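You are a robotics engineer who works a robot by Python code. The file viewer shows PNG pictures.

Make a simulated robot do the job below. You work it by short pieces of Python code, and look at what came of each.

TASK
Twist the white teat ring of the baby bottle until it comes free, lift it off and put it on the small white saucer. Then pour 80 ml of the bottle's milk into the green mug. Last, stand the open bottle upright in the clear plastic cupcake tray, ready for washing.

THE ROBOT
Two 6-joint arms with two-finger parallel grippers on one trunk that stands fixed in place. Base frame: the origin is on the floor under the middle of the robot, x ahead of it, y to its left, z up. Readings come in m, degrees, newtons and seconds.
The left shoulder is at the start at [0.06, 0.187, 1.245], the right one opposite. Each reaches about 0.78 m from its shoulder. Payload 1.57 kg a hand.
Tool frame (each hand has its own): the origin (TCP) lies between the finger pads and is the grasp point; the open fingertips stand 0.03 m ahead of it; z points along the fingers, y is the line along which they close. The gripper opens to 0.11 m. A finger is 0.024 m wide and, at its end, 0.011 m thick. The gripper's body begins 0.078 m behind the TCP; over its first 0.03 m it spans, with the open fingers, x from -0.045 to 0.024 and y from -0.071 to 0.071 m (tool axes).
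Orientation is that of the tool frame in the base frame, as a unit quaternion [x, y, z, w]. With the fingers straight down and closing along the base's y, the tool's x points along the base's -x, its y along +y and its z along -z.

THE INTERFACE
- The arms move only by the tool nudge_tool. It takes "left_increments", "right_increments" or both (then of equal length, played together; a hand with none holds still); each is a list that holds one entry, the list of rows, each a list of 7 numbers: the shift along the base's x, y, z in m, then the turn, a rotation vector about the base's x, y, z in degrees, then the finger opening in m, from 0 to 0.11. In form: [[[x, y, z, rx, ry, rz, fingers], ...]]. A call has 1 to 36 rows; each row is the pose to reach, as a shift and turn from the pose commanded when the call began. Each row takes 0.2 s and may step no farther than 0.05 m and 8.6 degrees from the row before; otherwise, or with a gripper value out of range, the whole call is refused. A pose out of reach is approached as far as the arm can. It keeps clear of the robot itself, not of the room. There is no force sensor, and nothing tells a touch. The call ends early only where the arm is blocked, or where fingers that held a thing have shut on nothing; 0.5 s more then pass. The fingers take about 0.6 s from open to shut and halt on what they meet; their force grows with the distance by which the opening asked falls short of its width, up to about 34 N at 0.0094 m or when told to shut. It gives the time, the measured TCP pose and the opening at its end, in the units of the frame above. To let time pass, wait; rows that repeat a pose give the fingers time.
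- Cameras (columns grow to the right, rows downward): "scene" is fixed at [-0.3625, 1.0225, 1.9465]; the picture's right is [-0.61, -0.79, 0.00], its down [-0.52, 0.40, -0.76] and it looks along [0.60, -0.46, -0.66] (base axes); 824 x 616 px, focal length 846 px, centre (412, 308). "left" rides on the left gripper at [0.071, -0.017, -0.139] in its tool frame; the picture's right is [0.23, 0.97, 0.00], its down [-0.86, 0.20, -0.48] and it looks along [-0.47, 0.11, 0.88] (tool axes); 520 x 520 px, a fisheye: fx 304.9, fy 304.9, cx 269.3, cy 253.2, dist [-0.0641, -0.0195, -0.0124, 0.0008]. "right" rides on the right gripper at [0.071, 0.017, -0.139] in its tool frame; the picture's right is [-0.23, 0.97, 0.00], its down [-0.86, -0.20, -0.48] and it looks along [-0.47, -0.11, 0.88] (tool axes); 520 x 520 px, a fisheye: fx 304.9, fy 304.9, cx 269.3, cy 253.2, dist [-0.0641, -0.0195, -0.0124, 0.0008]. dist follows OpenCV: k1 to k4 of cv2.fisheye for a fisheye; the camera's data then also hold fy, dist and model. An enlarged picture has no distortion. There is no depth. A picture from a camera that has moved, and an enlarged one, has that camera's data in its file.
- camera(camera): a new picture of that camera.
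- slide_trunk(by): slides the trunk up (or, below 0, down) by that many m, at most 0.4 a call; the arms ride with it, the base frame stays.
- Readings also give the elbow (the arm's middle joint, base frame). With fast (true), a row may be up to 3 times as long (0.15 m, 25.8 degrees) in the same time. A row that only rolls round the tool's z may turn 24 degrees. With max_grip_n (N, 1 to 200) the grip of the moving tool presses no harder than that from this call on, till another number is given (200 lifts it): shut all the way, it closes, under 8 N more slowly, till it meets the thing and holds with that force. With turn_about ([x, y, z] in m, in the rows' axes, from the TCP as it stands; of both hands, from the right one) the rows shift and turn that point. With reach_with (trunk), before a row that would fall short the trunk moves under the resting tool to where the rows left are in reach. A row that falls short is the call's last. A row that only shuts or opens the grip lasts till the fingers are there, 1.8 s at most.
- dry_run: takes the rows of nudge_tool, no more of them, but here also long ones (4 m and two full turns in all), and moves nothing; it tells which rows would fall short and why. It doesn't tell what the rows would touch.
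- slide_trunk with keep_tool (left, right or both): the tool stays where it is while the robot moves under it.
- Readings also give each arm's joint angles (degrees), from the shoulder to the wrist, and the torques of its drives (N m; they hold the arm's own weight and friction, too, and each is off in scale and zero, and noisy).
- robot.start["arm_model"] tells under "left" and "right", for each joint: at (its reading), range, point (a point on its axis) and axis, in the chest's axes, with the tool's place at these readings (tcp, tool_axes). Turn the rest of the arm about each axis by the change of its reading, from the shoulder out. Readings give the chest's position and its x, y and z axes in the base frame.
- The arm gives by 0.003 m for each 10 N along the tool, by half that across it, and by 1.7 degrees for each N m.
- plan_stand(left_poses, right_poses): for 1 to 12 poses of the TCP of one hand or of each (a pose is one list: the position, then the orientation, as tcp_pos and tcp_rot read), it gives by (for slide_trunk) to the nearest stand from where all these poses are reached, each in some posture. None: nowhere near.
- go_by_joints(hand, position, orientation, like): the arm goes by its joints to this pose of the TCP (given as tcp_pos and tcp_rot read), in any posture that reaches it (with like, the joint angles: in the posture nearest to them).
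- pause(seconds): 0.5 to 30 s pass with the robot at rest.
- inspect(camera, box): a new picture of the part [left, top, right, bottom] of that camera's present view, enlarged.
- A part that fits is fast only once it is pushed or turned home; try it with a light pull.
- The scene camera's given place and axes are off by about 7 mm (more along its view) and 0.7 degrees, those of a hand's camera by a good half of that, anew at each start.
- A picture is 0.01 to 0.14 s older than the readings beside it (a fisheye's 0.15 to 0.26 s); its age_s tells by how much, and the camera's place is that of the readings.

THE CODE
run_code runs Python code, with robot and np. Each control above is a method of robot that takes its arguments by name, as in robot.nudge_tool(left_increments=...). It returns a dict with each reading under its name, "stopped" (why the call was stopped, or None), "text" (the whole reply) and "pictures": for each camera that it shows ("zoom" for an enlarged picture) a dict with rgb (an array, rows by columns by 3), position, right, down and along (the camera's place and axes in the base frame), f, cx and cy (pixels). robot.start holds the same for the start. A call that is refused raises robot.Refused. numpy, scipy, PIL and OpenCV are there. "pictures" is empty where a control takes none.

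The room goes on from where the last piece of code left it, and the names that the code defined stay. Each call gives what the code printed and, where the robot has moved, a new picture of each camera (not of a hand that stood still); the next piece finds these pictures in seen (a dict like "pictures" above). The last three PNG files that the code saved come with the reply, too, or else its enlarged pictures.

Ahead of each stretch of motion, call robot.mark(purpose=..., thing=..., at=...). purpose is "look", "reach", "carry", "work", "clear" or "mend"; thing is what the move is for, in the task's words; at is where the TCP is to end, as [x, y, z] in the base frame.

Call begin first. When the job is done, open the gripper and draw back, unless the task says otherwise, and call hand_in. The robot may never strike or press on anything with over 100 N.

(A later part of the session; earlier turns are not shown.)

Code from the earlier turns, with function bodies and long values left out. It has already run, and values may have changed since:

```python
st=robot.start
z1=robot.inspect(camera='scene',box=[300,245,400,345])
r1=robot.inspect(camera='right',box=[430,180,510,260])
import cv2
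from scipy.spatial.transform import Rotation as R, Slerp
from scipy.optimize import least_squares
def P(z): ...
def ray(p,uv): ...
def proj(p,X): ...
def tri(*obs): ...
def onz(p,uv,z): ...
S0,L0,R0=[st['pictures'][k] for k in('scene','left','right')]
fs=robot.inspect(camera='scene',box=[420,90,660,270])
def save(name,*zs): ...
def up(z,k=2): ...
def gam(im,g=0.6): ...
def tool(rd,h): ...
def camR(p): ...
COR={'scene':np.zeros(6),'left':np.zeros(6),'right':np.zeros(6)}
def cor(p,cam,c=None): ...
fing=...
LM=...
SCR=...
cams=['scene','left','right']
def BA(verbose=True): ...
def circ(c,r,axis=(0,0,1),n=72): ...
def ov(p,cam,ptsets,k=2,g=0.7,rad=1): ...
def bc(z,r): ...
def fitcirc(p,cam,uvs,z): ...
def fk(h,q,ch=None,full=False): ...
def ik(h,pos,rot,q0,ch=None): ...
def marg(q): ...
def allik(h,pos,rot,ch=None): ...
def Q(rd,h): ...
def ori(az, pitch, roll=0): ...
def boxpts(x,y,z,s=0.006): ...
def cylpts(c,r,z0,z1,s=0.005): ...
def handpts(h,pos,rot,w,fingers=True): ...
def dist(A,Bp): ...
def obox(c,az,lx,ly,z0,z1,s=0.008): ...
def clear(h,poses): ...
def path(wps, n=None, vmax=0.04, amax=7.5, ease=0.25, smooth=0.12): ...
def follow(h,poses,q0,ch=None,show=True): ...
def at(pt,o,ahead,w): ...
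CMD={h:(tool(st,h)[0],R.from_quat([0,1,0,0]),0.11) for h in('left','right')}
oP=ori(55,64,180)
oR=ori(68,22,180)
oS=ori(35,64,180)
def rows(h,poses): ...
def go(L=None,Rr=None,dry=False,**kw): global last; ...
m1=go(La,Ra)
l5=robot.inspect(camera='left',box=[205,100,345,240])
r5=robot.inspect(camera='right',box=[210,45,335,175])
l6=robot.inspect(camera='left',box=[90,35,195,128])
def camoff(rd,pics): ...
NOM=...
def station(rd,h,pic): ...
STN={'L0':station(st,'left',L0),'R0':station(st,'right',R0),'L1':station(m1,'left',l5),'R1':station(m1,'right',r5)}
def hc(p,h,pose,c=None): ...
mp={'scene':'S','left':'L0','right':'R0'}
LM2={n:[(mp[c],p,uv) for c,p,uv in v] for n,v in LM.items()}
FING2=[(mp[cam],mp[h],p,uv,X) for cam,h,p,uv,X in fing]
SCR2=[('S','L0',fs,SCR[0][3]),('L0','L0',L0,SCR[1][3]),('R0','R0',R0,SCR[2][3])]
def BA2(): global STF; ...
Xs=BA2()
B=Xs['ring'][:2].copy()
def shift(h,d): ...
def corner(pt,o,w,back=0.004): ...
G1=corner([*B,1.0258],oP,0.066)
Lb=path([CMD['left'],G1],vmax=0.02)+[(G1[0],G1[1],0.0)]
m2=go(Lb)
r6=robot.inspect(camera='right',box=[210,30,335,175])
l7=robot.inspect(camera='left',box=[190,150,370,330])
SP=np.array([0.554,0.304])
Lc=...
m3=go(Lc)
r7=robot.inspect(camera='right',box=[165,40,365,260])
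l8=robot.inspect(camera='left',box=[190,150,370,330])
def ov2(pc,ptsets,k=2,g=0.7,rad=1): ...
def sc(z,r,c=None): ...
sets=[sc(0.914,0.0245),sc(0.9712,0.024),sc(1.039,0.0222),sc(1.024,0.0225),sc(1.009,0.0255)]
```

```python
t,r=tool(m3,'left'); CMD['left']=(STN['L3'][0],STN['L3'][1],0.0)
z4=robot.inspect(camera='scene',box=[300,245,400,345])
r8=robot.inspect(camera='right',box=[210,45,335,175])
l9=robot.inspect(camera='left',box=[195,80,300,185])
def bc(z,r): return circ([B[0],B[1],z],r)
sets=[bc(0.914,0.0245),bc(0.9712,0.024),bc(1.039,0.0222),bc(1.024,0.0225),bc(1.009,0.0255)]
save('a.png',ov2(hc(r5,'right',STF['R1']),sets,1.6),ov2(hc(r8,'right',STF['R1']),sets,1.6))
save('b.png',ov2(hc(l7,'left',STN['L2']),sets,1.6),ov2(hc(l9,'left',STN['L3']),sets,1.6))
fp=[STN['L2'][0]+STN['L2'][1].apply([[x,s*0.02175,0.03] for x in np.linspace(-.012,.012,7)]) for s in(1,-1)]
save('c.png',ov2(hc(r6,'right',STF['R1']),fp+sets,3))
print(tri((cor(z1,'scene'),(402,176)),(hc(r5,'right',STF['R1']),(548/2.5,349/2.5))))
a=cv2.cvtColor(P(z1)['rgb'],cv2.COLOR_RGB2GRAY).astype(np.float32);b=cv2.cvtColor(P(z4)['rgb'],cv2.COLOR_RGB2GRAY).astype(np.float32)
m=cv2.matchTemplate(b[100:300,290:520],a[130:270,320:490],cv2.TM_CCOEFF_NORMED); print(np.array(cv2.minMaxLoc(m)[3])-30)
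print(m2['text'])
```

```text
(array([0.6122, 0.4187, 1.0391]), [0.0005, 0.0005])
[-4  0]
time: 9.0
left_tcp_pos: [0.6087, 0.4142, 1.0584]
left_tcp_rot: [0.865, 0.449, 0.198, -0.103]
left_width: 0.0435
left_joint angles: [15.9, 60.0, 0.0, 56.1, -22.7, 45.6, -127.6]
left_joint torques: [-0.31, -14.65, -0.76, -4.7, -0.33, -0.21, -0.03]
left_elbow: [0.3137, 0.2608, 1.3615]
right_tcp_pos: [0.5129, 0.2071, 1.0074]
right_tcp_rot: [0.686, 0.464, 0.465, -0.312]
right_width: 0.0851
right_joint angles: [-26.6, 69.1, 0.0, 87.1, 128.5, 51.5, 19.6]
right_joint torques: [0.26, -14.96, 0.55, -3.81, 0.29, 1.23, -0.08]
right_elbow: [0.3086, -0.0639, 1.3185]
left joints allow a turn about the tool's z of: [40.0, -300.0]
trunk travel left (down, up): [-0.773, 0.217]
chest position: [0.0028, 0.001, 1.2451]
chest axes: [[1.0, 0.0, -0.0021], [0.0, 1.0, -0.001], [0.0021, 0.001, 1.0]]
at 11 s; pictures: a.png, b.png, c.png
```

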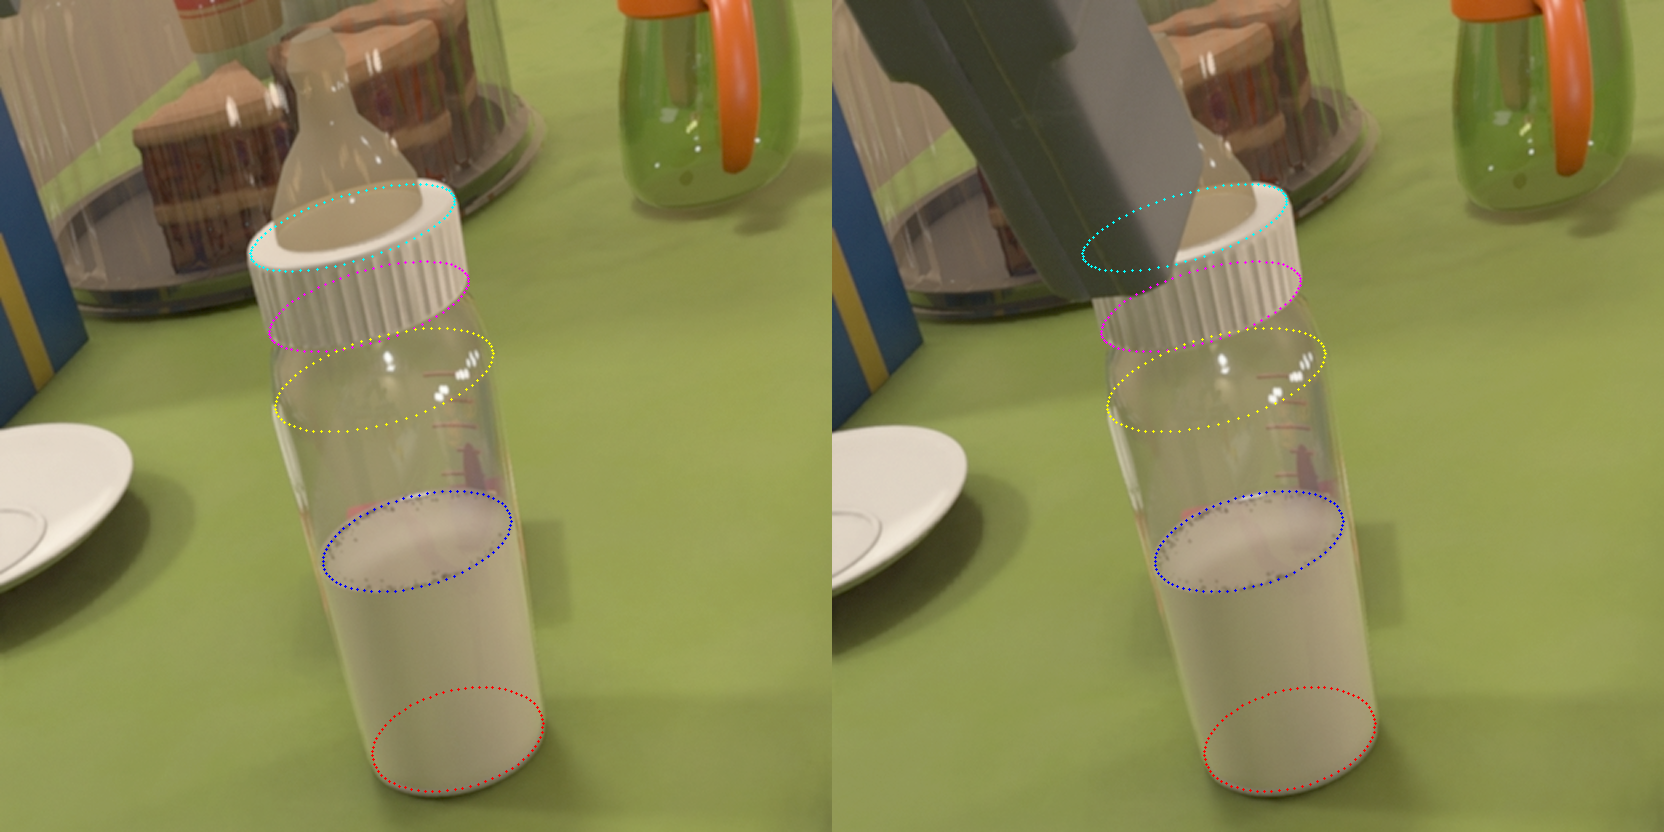

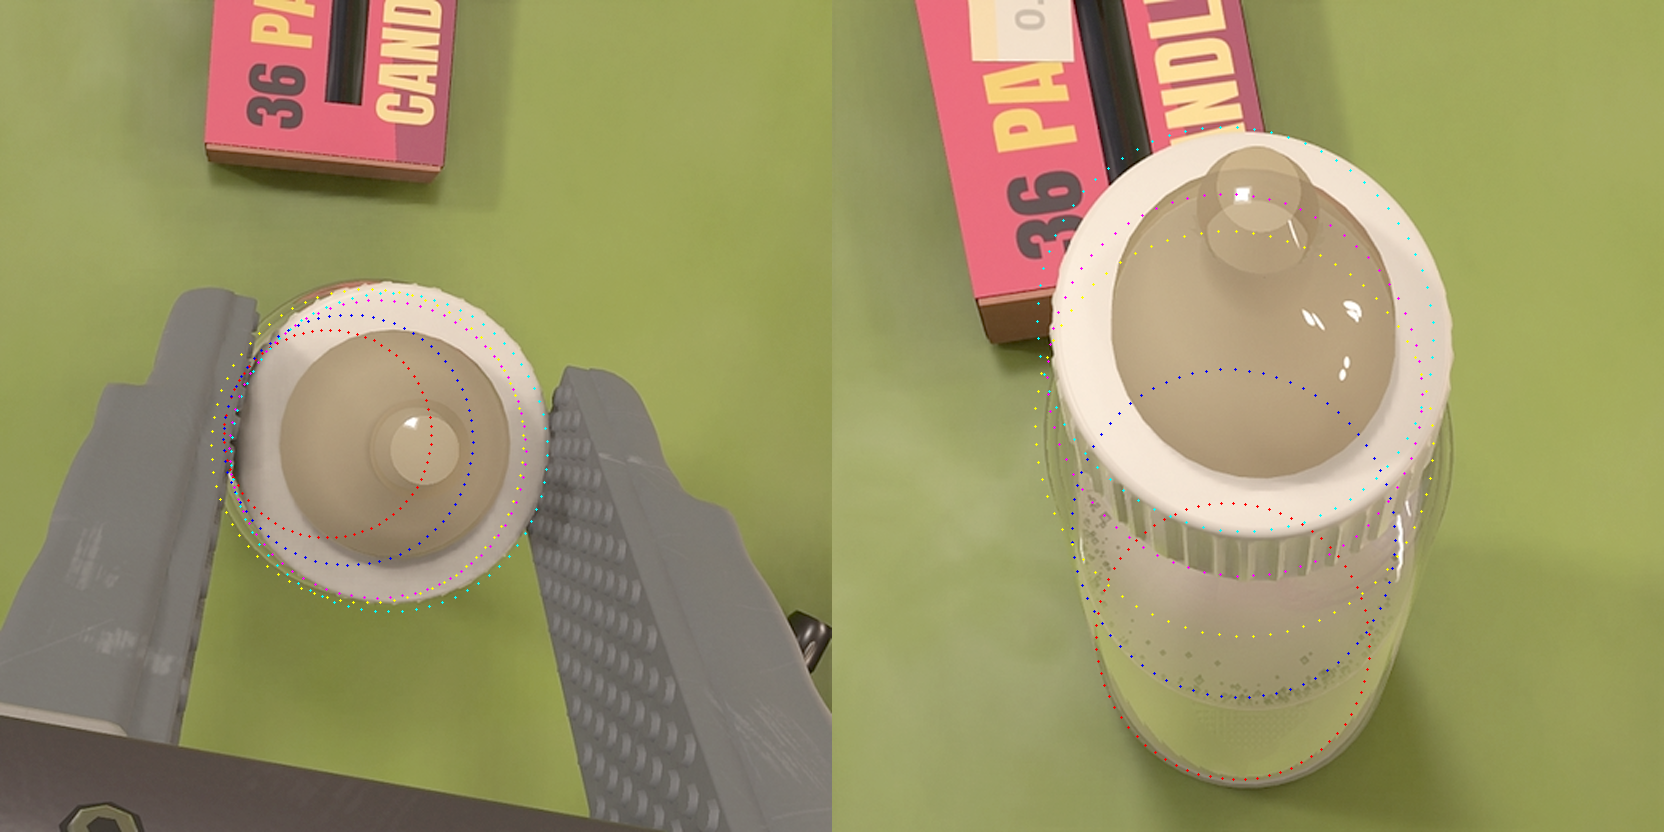

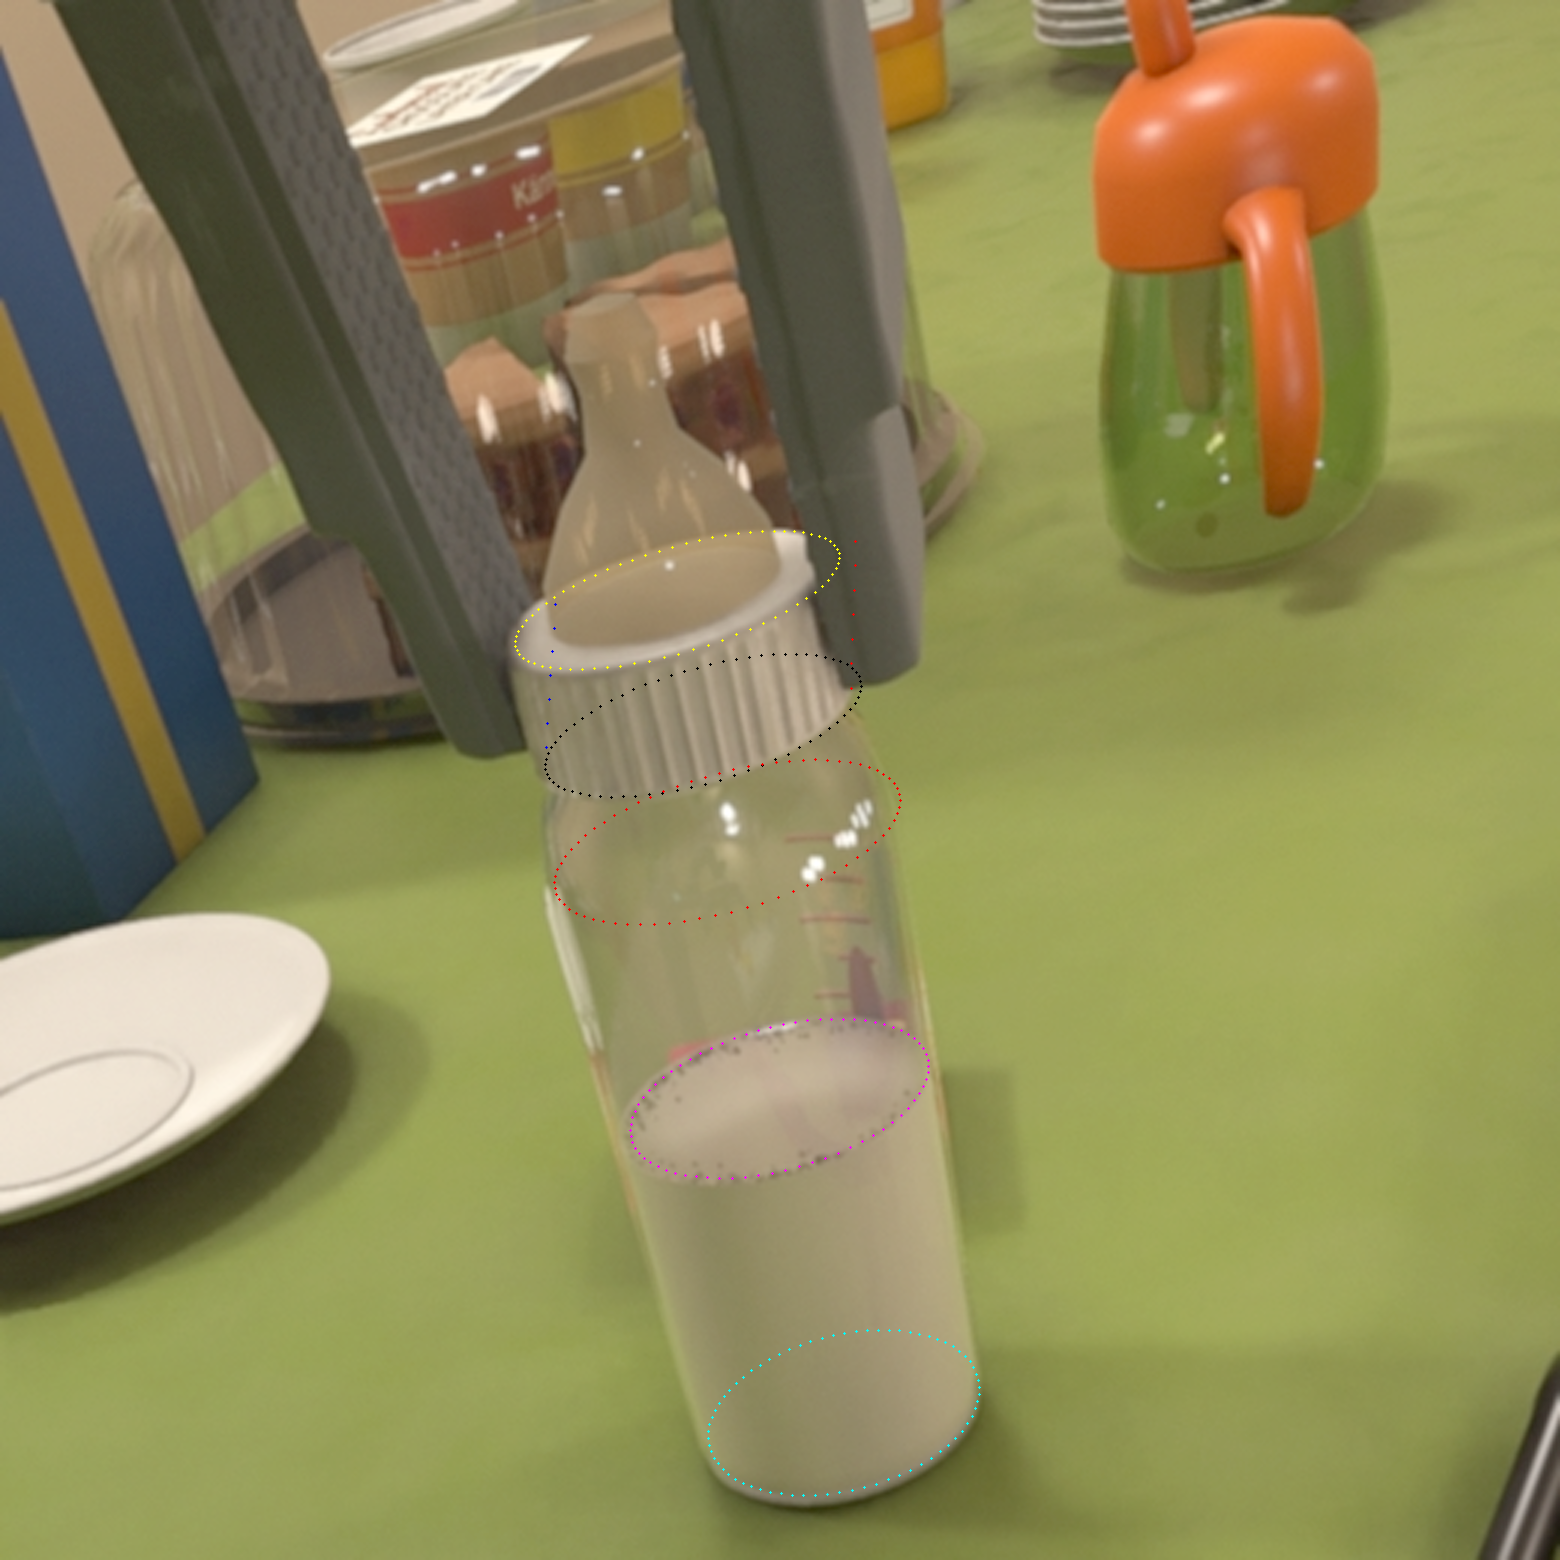

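```python
def sh(a,b,y0,y1,x0,x1,m=15):
    mm=cv2.matchTemplate(b[y0-m:y1+m,x0-m:x1+m],a[y0:y1,x0:x1],cv2.TM_CCOEFF_NORMED); v=cv2.minMaxLoc(mm); return np.array(v[3])-m,round(v[1],3)
print('bottom',sh(a,b,500,585,325,520),'milk',sh(a,b,330,425,320,505),'ribs',sh(a,b,226,258,360,450,6),'box',sh(a,b,450,590,20,220))
save('a.png',gam(up(P(z1)['rgb'][50:600,280:550],2.5),.7),gam(up(P(z4)['rgb'][50:600,280:550],2.5),.7))
print([round(p[2],5) for p in Lc]); print(np.array([p[0] for p in Lc]).round(4))
```

```text
bottom (array([-4,  0]), 0.997) milk (array([-4,  0]), 0.976) ribs (array([-3,  1]), 0.955) box (array([0, 0]), 1.0)
[0.0, 0.0, 0.0, 0.0, 0.0, 0.0, 0.0, 0.0, 0.0, 0.0, 0.0, 0.0, 0.0]
[[0.6087 0.4133 1.0611]
 [0.6087 0.4133 1.0704]
 [0.6069 0.4099 1.082 ]
 [0.6012 0.3991 1.0914]
 [0.5907 0.3794 1.093 ]
 [0.5794 0.3581 1.093 ]
 [0.5682 0.3369 1.093 ]
 [0.5574 0.3165 1.0924]
 [0.5507 0.3039 1.0863]
 [0.5488 0.3003 1.0753]
 [0.5488 0.3003 1.0657]
 [0.5488 0.3003 1.0599]
 [0.5488 0.3003 1.058 ]]
at 11 s; pictures: a.png
```

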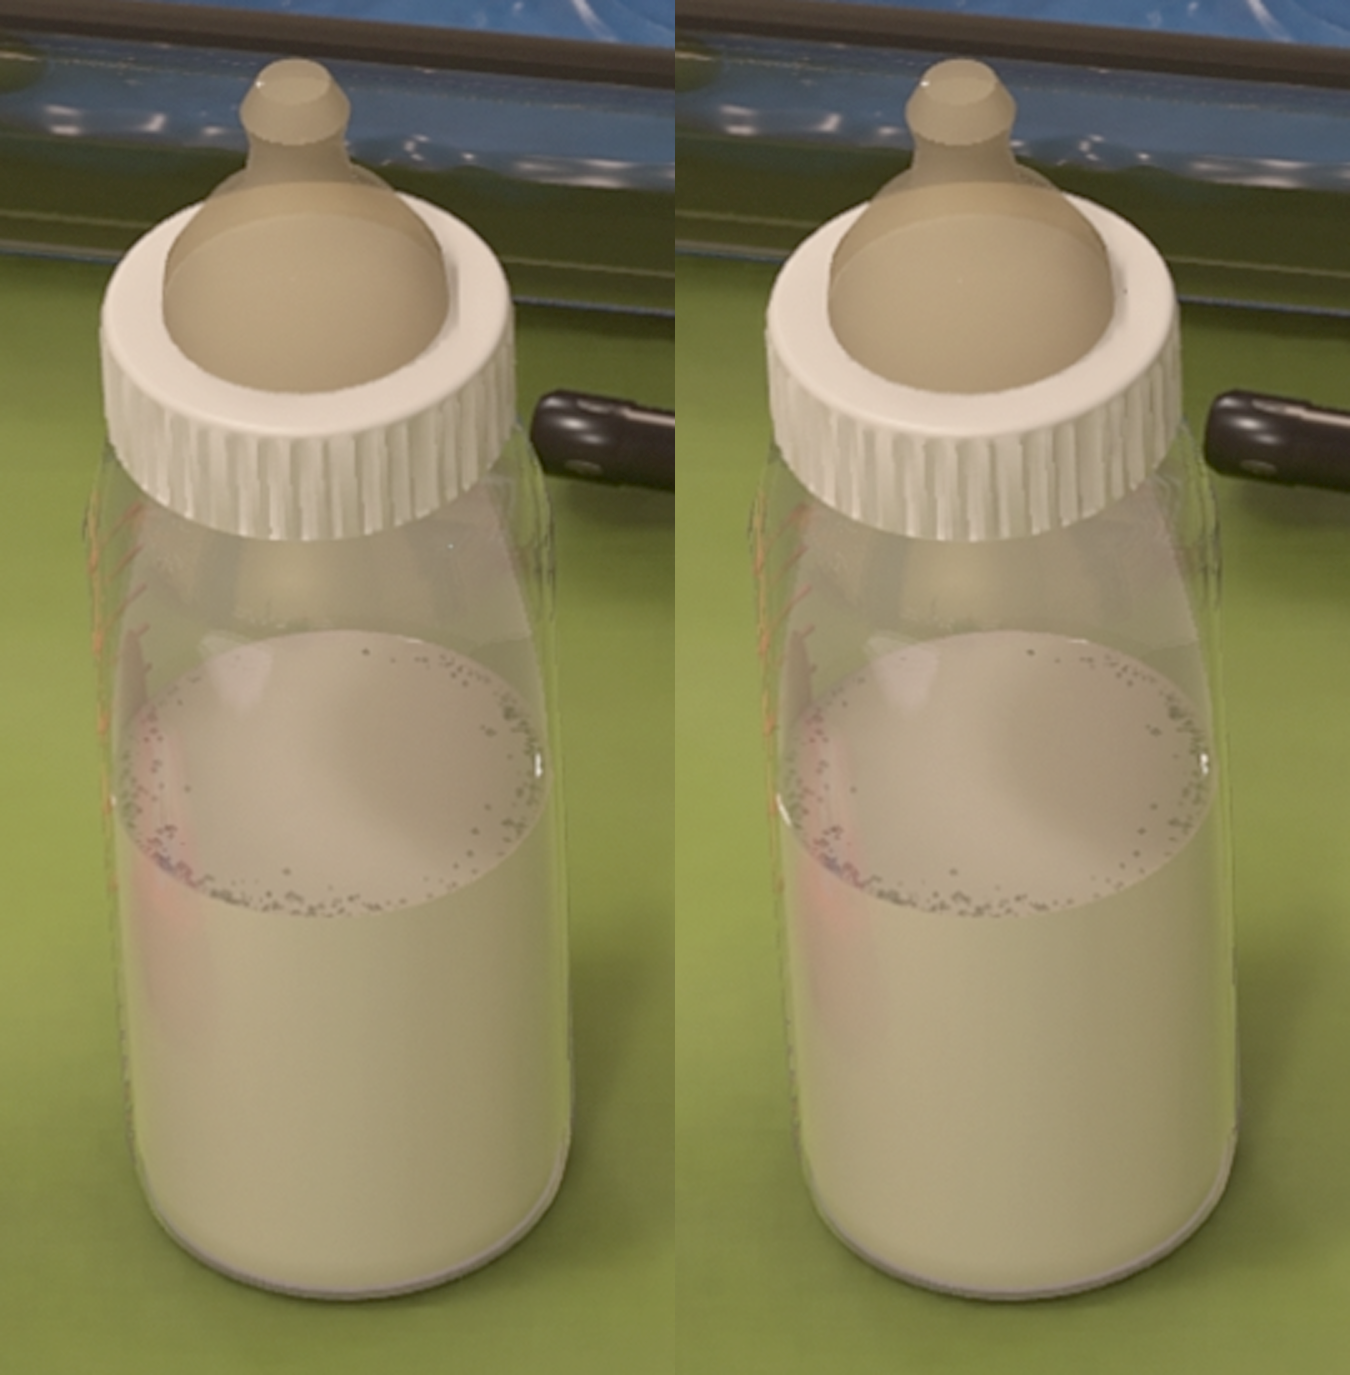

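```python
B=B+np.array([0.0008,0.0007])
G2=at([*B,1.000],oP,0.0,0.078)
Lb=path([CMD['left'],at([*(B-0.04*np.array([np.cos(np.radians(55)),np.sin(np.radians(55))])),1.05],oP,0,0.078),G2],n=10,smooth=0.2)
Lb=[(p,r,0.078) for p,r,w in Lb]+[(G2[0],G2[1],0.0)]
def botpts(c,z0=0.909): return np.vstack([cylpts(c,0.0255,z0,z0+0.108),cylpts(c,0.023,z0+.11,z0+.13),cylpts(c,0.012,z0+.13,z0+.145),cylpts(c,0.006,z0+.145,z0+.163)])
print([round(dist(handpts('left',*p),botpts(B)),3) for p in Lb[:-1]]); follow('left',Lb,Q(m3,'left'))
robot.mark(purpose='mend',thing='baby bottle',at=[float(x) for x in G2[0]])
m4=go(Lb)
r6=robot.inspect(camera='right',box=[200,20,345,185])
save('a.png',gam(up(r6,1.6),.7))
```

```text
[0.059, 0.05, 0.037, 0.026, 0.02, 0.014, 0.014, 0.014, 0.014, 0.011]
left n 11 end [  16.   69.   51.  -24.   42. -126.] margin 42.8 maxstep [1. 4. 5. 1. 2. 3.] min|q6| 30.0 minq4 51.0 err 0.0
t 14.8 stopped None chest [0.0033, 0.0011, 1.2447]
left [0.6127 0.4194 1.0003] err mm [-0.5  0.2  0.3] deg [-0.04  0.29  0.18] w 0.0517 q [  16.3   68.3   52.3  -24.7   41.4 -125.2] tq [ -1.03 -17.51  -5.63  -0.39  -0.51   0.04]
at 15 s; pictures: scene, left, a.png
```

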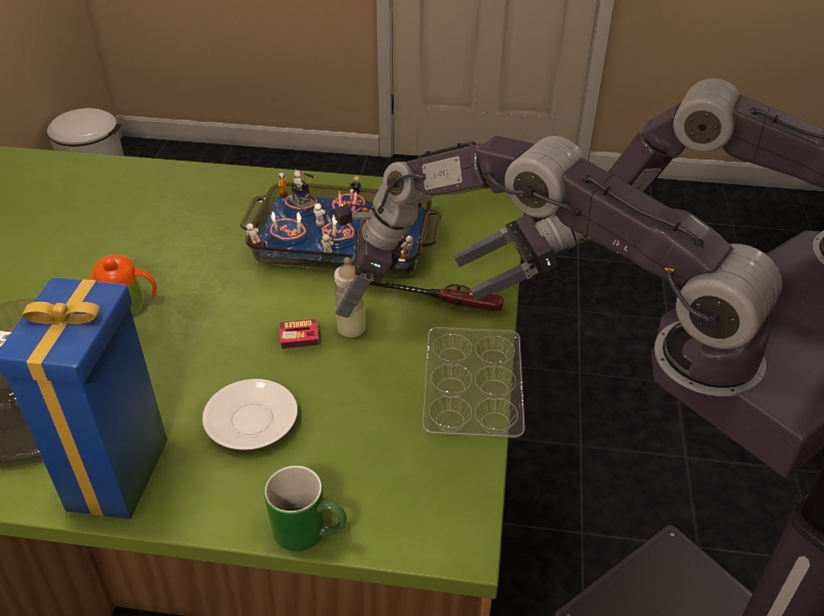

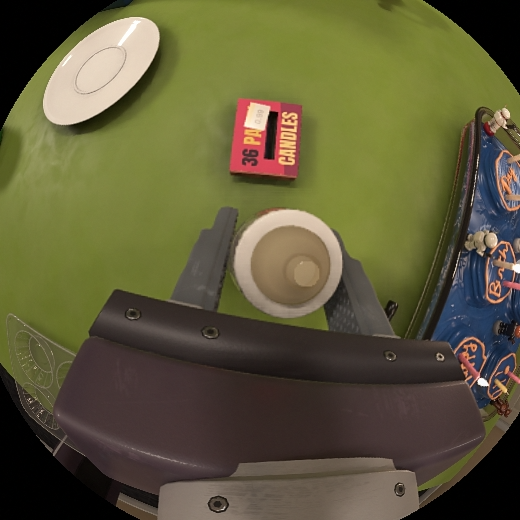

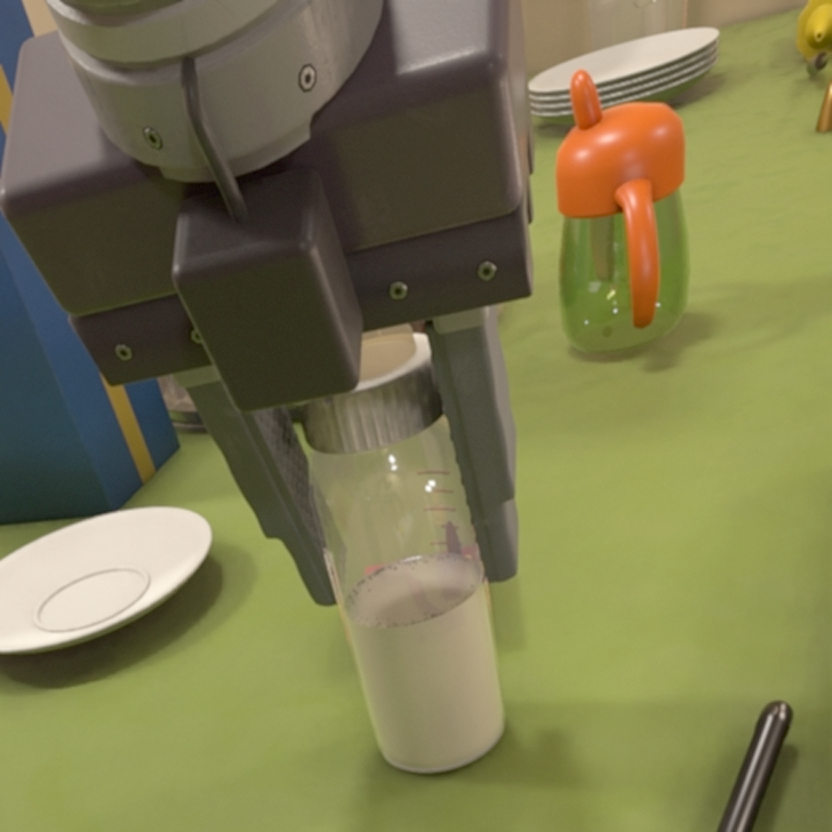

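```python
SP=np.array([0.558,0.303])
for az in(35,25,15):
    oS=ori(az,64,180)
    Lc=path([CMD['left'],at([*B,1.022],oP,0,0),at([*SP,1.022],oS,0,0),(*at([*SP,1.0],oS,0,0),2)],vmax=0.022,ease=0.3,smooth=0.1)
    follow('left',Lc,Q(m4,'left'))
    print(az,[round(dist(handpts('left',p,r,0.052),handpts('right',*CMD['right'])),3) for p,r,w in Lc])
    go(Lc,dry=True)
```

```text
left n 13 end [   7.   50.   94.  -44.   17. -112.] margin 45.8 maxstep [2. 4. 8. 3. 5. 3.] min|q6| 17.0 minq4 51.0 err 0.0
35 [0.131, 0.134, 0.132, 0.121, 0.105, 0.093, 0.083, 0.063, 0.047, 0.039, 0.037, 0.036, 0.036]
every row is in reach
left n 13 end [  10.   49.   96.  -36.   11. -131.] margin 35.0 maxstep [1. 4. 9. 2. 6. 2.] min|q6| 11.0 minq4 51.0 err 0.0
25 [0.131, 0.134, 0.132, 0.121, 0.107, 0.096, 0.082, 0.06, 0.044, 0.038, 0.037, 0.036, 0.036]
every row is in reach
left n 13 end [  12.   49.   97.   -8.    8. -170.] margin 0.9 maxstep [ 1.  4.  9.  6.  7. 10.] min|q6| 8.0 minq4 51.0 err 0.0
15 [0.131, 0.134, 0.132, 0.122, 0.109, 0.095, 0.08, 0.059, 0.043, 0.038, 0.038, 0.038, 0.038]
every row is in reach
at 15 s; pictures: scene
```

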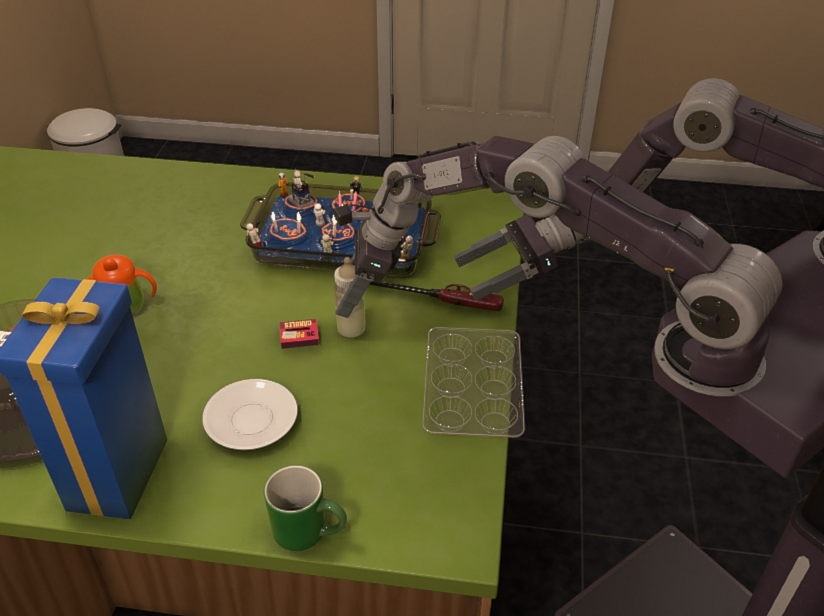

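```python
oS=ori(35,64,180)
Lc=path([CMD['left'],at([*B,1.022],oP,0,0),at([*SP,1.022],oS,0,0),(*at([*SP,1.0],oS,0,0),2)],vmax=0.022,ease=0.3,smooth=0.1)
robot.mark(purpose='carry',thing='baby bottle',at=[float(x) for x in Lc[-1][0]])
m5=go(Lc)
r7=robot.inspect(camera='right',box=[175,70,355,260])
l8=robot.inspect(camera='left',box=[195,165,375,345])
z4=robot.inspect(camera='scene',box=[370,230,470,330])
STN['L5']=station(m5,'left',l8); STN['R5']=station(m5,'right',r7)
sets=[sc(0.914,0.0245),sc(0.9712,0.024),sc(1.039,0.0222),sc(1.024,0.0225),sc(1.009,0.0255)]
save('a.png',ov2(hc(r7,'right',STN['R5']),sets,1.6),ov2(hc(l8,'left',STN['L5']),sets,1.6)); save('b.png',ov2(cor(z4,'scene'),sets,1.5))
print(STN['L5'][0]-CMD['left'][0],STN['R5'][0]-CMD['right'][0])
```

```text
t 18.1 stopped None chest [0.003, 0.0007, 1.2447]
left [0.5584 0.3042 1.0009] err mm [0.4 1.2 0.9] deg [-0.    0.05  0.13] w 0.0517 q [   7.6   49.4   95.   -44.6   16.8 -111.7] tq [ -1.59 -14.54  -4.34  -0.25  -0.29   0.08]
[0.00049117 0.00071141 0.00056093] [ 0.00028844 -0.00018706  0.00058662]
at 18 s; pictures: scene, left, a.png, b.png
```

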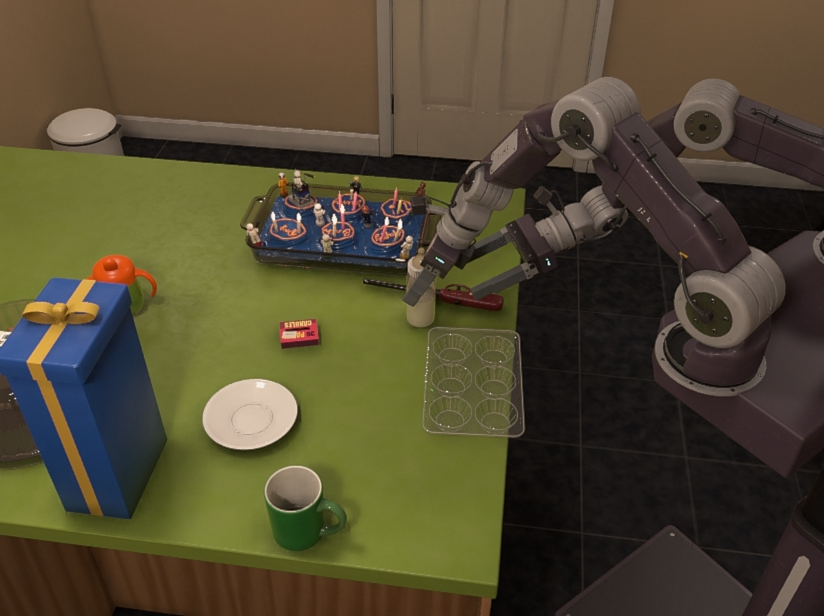

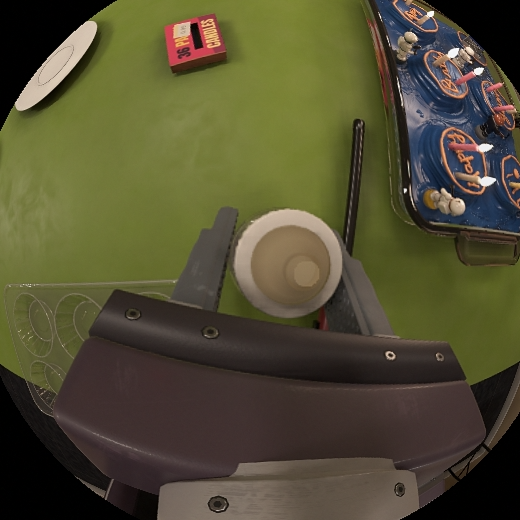

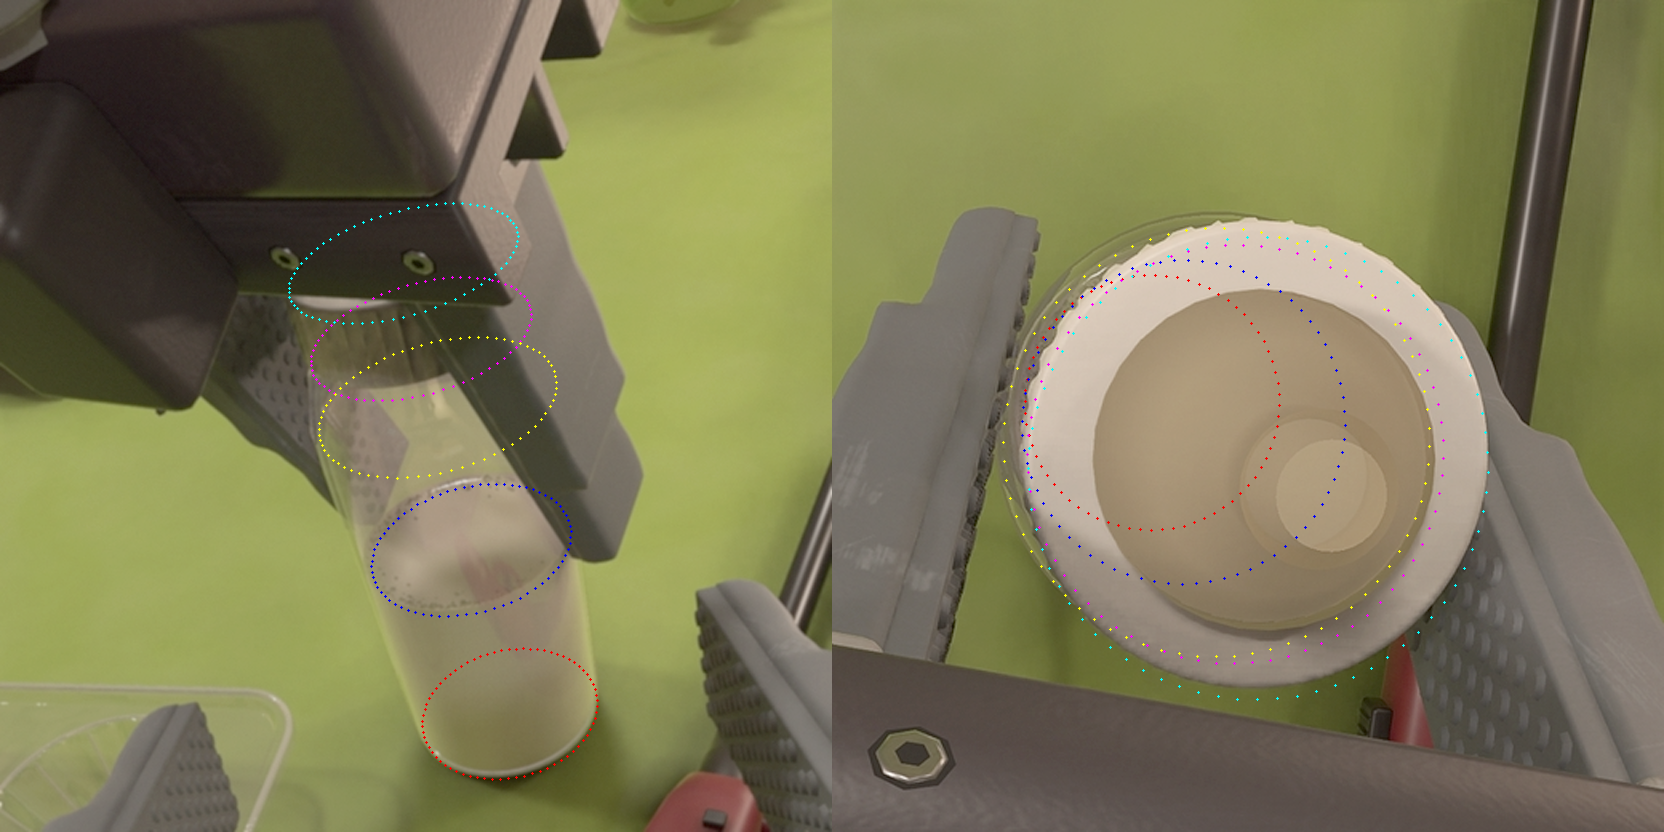

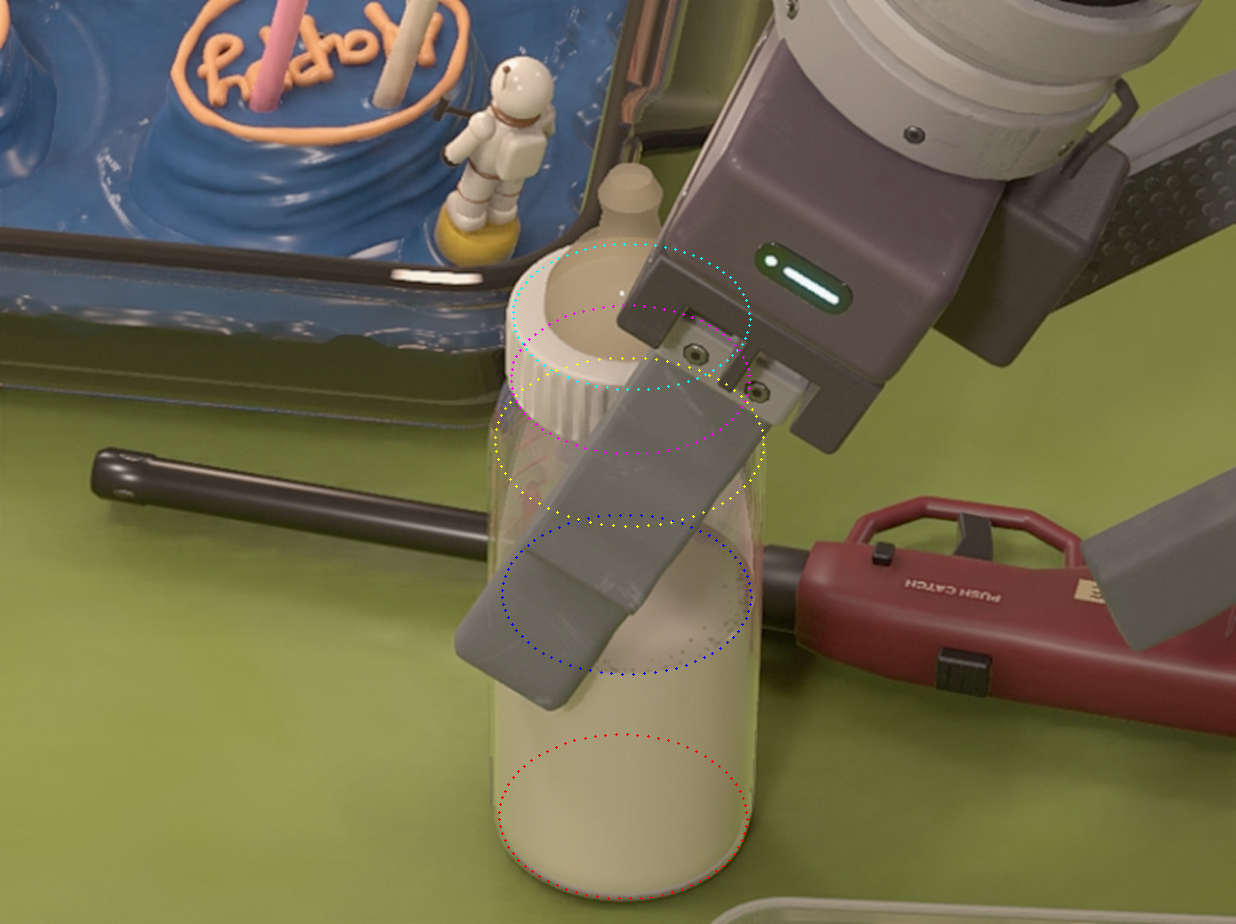

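```python
SP=np.array([0.5592,0.3039])
oV=ori(27,90,180)
p0,r0,_=CMD['left']
GV=at([SP[0]-0.0002,SP[1]-0.0004,1.0252],oV,0.03,0.068)
Ld=[(p0,r0,0.070)]+path([(p0,r0,0.070),GV],n=8); Ld=[(p,r,0.070) for p,r,w in Ld]
GR=at([*SP,0.964],oR,0.004,0.085)
Rb=[CMD['right']]*3+path([CMD['right'],GR],n=8)+[(GR[0],GR[1],0.0)]
Ld=Ld+[Ld[-1]]*(len(Rb)-len(Ld))
follow('left',Ld,Q(m5,'left'));follow('right',Rb,Q(m5,'right'))
dd=[round(dist(handpts('left',*a),handpts('right',*b)),3) for a,b in zip(Ld,Rb)]; print(dd)
db=[round(dist(handpts('left',*p),botpts(SP)),3) for p in Ld]; print(db, clear('right',Rb[:-1]))
if min(dd)>0.02 and min(db)>0.006:
    robot.mark(purpose='reach',thing='baby bottle and its white teat ring',at=[float(x) for x in GR[0]])
    m6=go(Ld,Rb)
    r9=robot.inspect(camera='right',box=[130,5,350,200])
    l10=robot.inspect(camera='left',box=[195,165,375,345])
    z5=robot.inspect(camera='scene',box=[370,230,470,330])
    STN['L6']=station(m6,'left',l10); STN['R6']=station(m6,'right',r9)
    sets=[sc(0.914,0.0245),sc(0.9712,0.024),sc(1.039,0.0222),sc(1.024,0.0225),sc(1.009,0.0255)]
    save('a.png',ov2(hc(r9,'right',STN['R6']),sets,1.6),ov2(hc(l10,'left',STN['L6']),sets,1.6)); save('b.png',ov2(cor(z5,'scene'),sets,1.5))
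    print(STN['L6'][0]-CMD['left'][0],STN['R6'][0]-CMD['right'][0])
```

```text
left n 12 end [  13.   61.   50.   -0.   69. -166.] margin 6.0 maxstep [ 1.  3.  9. 14. 10. 15.] min|q6| 17.0 minq4 50.0 err 0.0
right n 12 end [-34.  95.  34. 110.  34.  52.] margin 32.1 maxstep [ 1.  5. 10.  6.  3.  8.] min|q6| 34.0 minq4 34.0 err 0.0
[0.029, 0.03, 0.033, 0.031, 0.024, 0.015, 0.024, 0.031, 0.033, 0.032, 0.029, 0.029]
[0.01, 0.01, 0.009, 0.01, 0.01, 0.01, 0.01, 0.011, 0.012, 0.012, 0.012, 0.012] {'tray': 0.013, 'lighter': 0.014, 'mug': 0.385, 'gift': 0.439, 'candles': 0.162, 'saucer': 0.247, 'counter': 0.033}
at 18 s; pictures: none, as the robot has not moved
```

```python
Ld=[(p0,r0,0.070)]+path([(p0,r0,0.070),GV],n=8); Ld=[(p,r,0.070) for p,r,w in Ld]
GR=at([*SP,0.966],oR,0.004,0.085)
Rb=[CMD['right']]*5+path([CMD['right'],GR],n=8)+[(GR[0],GR[1],0.0)]
Ld=Ld+[Ld[-1]]*(len(Rb)-len(Ld))
dd=[round(dist(handpts('left',*a),handpts('right',*b)),3) for a,b in zip(Ld,Rb)]; print(dd)
if min(dd)>0.02:
    robot.mark(purpose='reach',thing='baby bottle and its white teat ring',at=[float(x) for x in GR[0]])
    m6=go(Ld,Rb)
    r9=robot.inspect(camera='right',box=[130,5,350,200])
    l10=robot.inspect(camera='left',box=[195,165,375,345])
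    z5=robot.inspect(camera='scene',box=[370,230,470,330])
    STN['L6']=station(m6,'left',l10); STN['R6']=station(m6,'right',r9)
    sets=[sc(0.914,0.0245),sc(0.9712,0.024),sc(1.039,0.0222),sc(1.024,0.0225),sc(1.009,0.0255)]
    save('a.png',ov2(hc(r9,'right',STN['R6']),sets,1.6),ov2(hc(l10,'left',STN['L6']),sets,1.6)); save('b.png',ov2(cor(z5,'scene'),sets,1.5))
    print(STN['L6'][0]-CMD['left'][0],STN['R6'][0]-CMD['right'][0])
```

```text
[0.029, 0.03, 0.033, 0.035, 0.038, 0.035, 0.026, 0.029, 0.031, 0.032, 0.032, 0.032, 0.028, 0.028]
t 23.1 stopped None chest [0.0033, 0.0011, 1.2447]
left [0.5587 0.3027 1.0553] err mm [-0.3 -0.8  0.1] deg [-0.08 -0.14  0.07] w 0.0694 q [  13.1   59.3   52.2    0.2   68.3 -166.2] tq [ -1.41 -15.36  -4.62   0.03  -0.12   0.02]
right [0.5596 0.3006 0.9667] err mm [ 1.8  0.1 -0.8] deg [-0.06 -0.19  0.13] w 0.0513 q [-33.9  92.9  37.6 112.3  34.2  49.2] tq [  0.12 -18.2   -5.7    0.57   1.07  -0.02]
[-1.00227029e-04 -5.29417013e-04 -4.28274530e-05] [0.00102368 0.00024169 0.00023631]
at 23 s; pictures: scene, right, left, a.png, b.png
```

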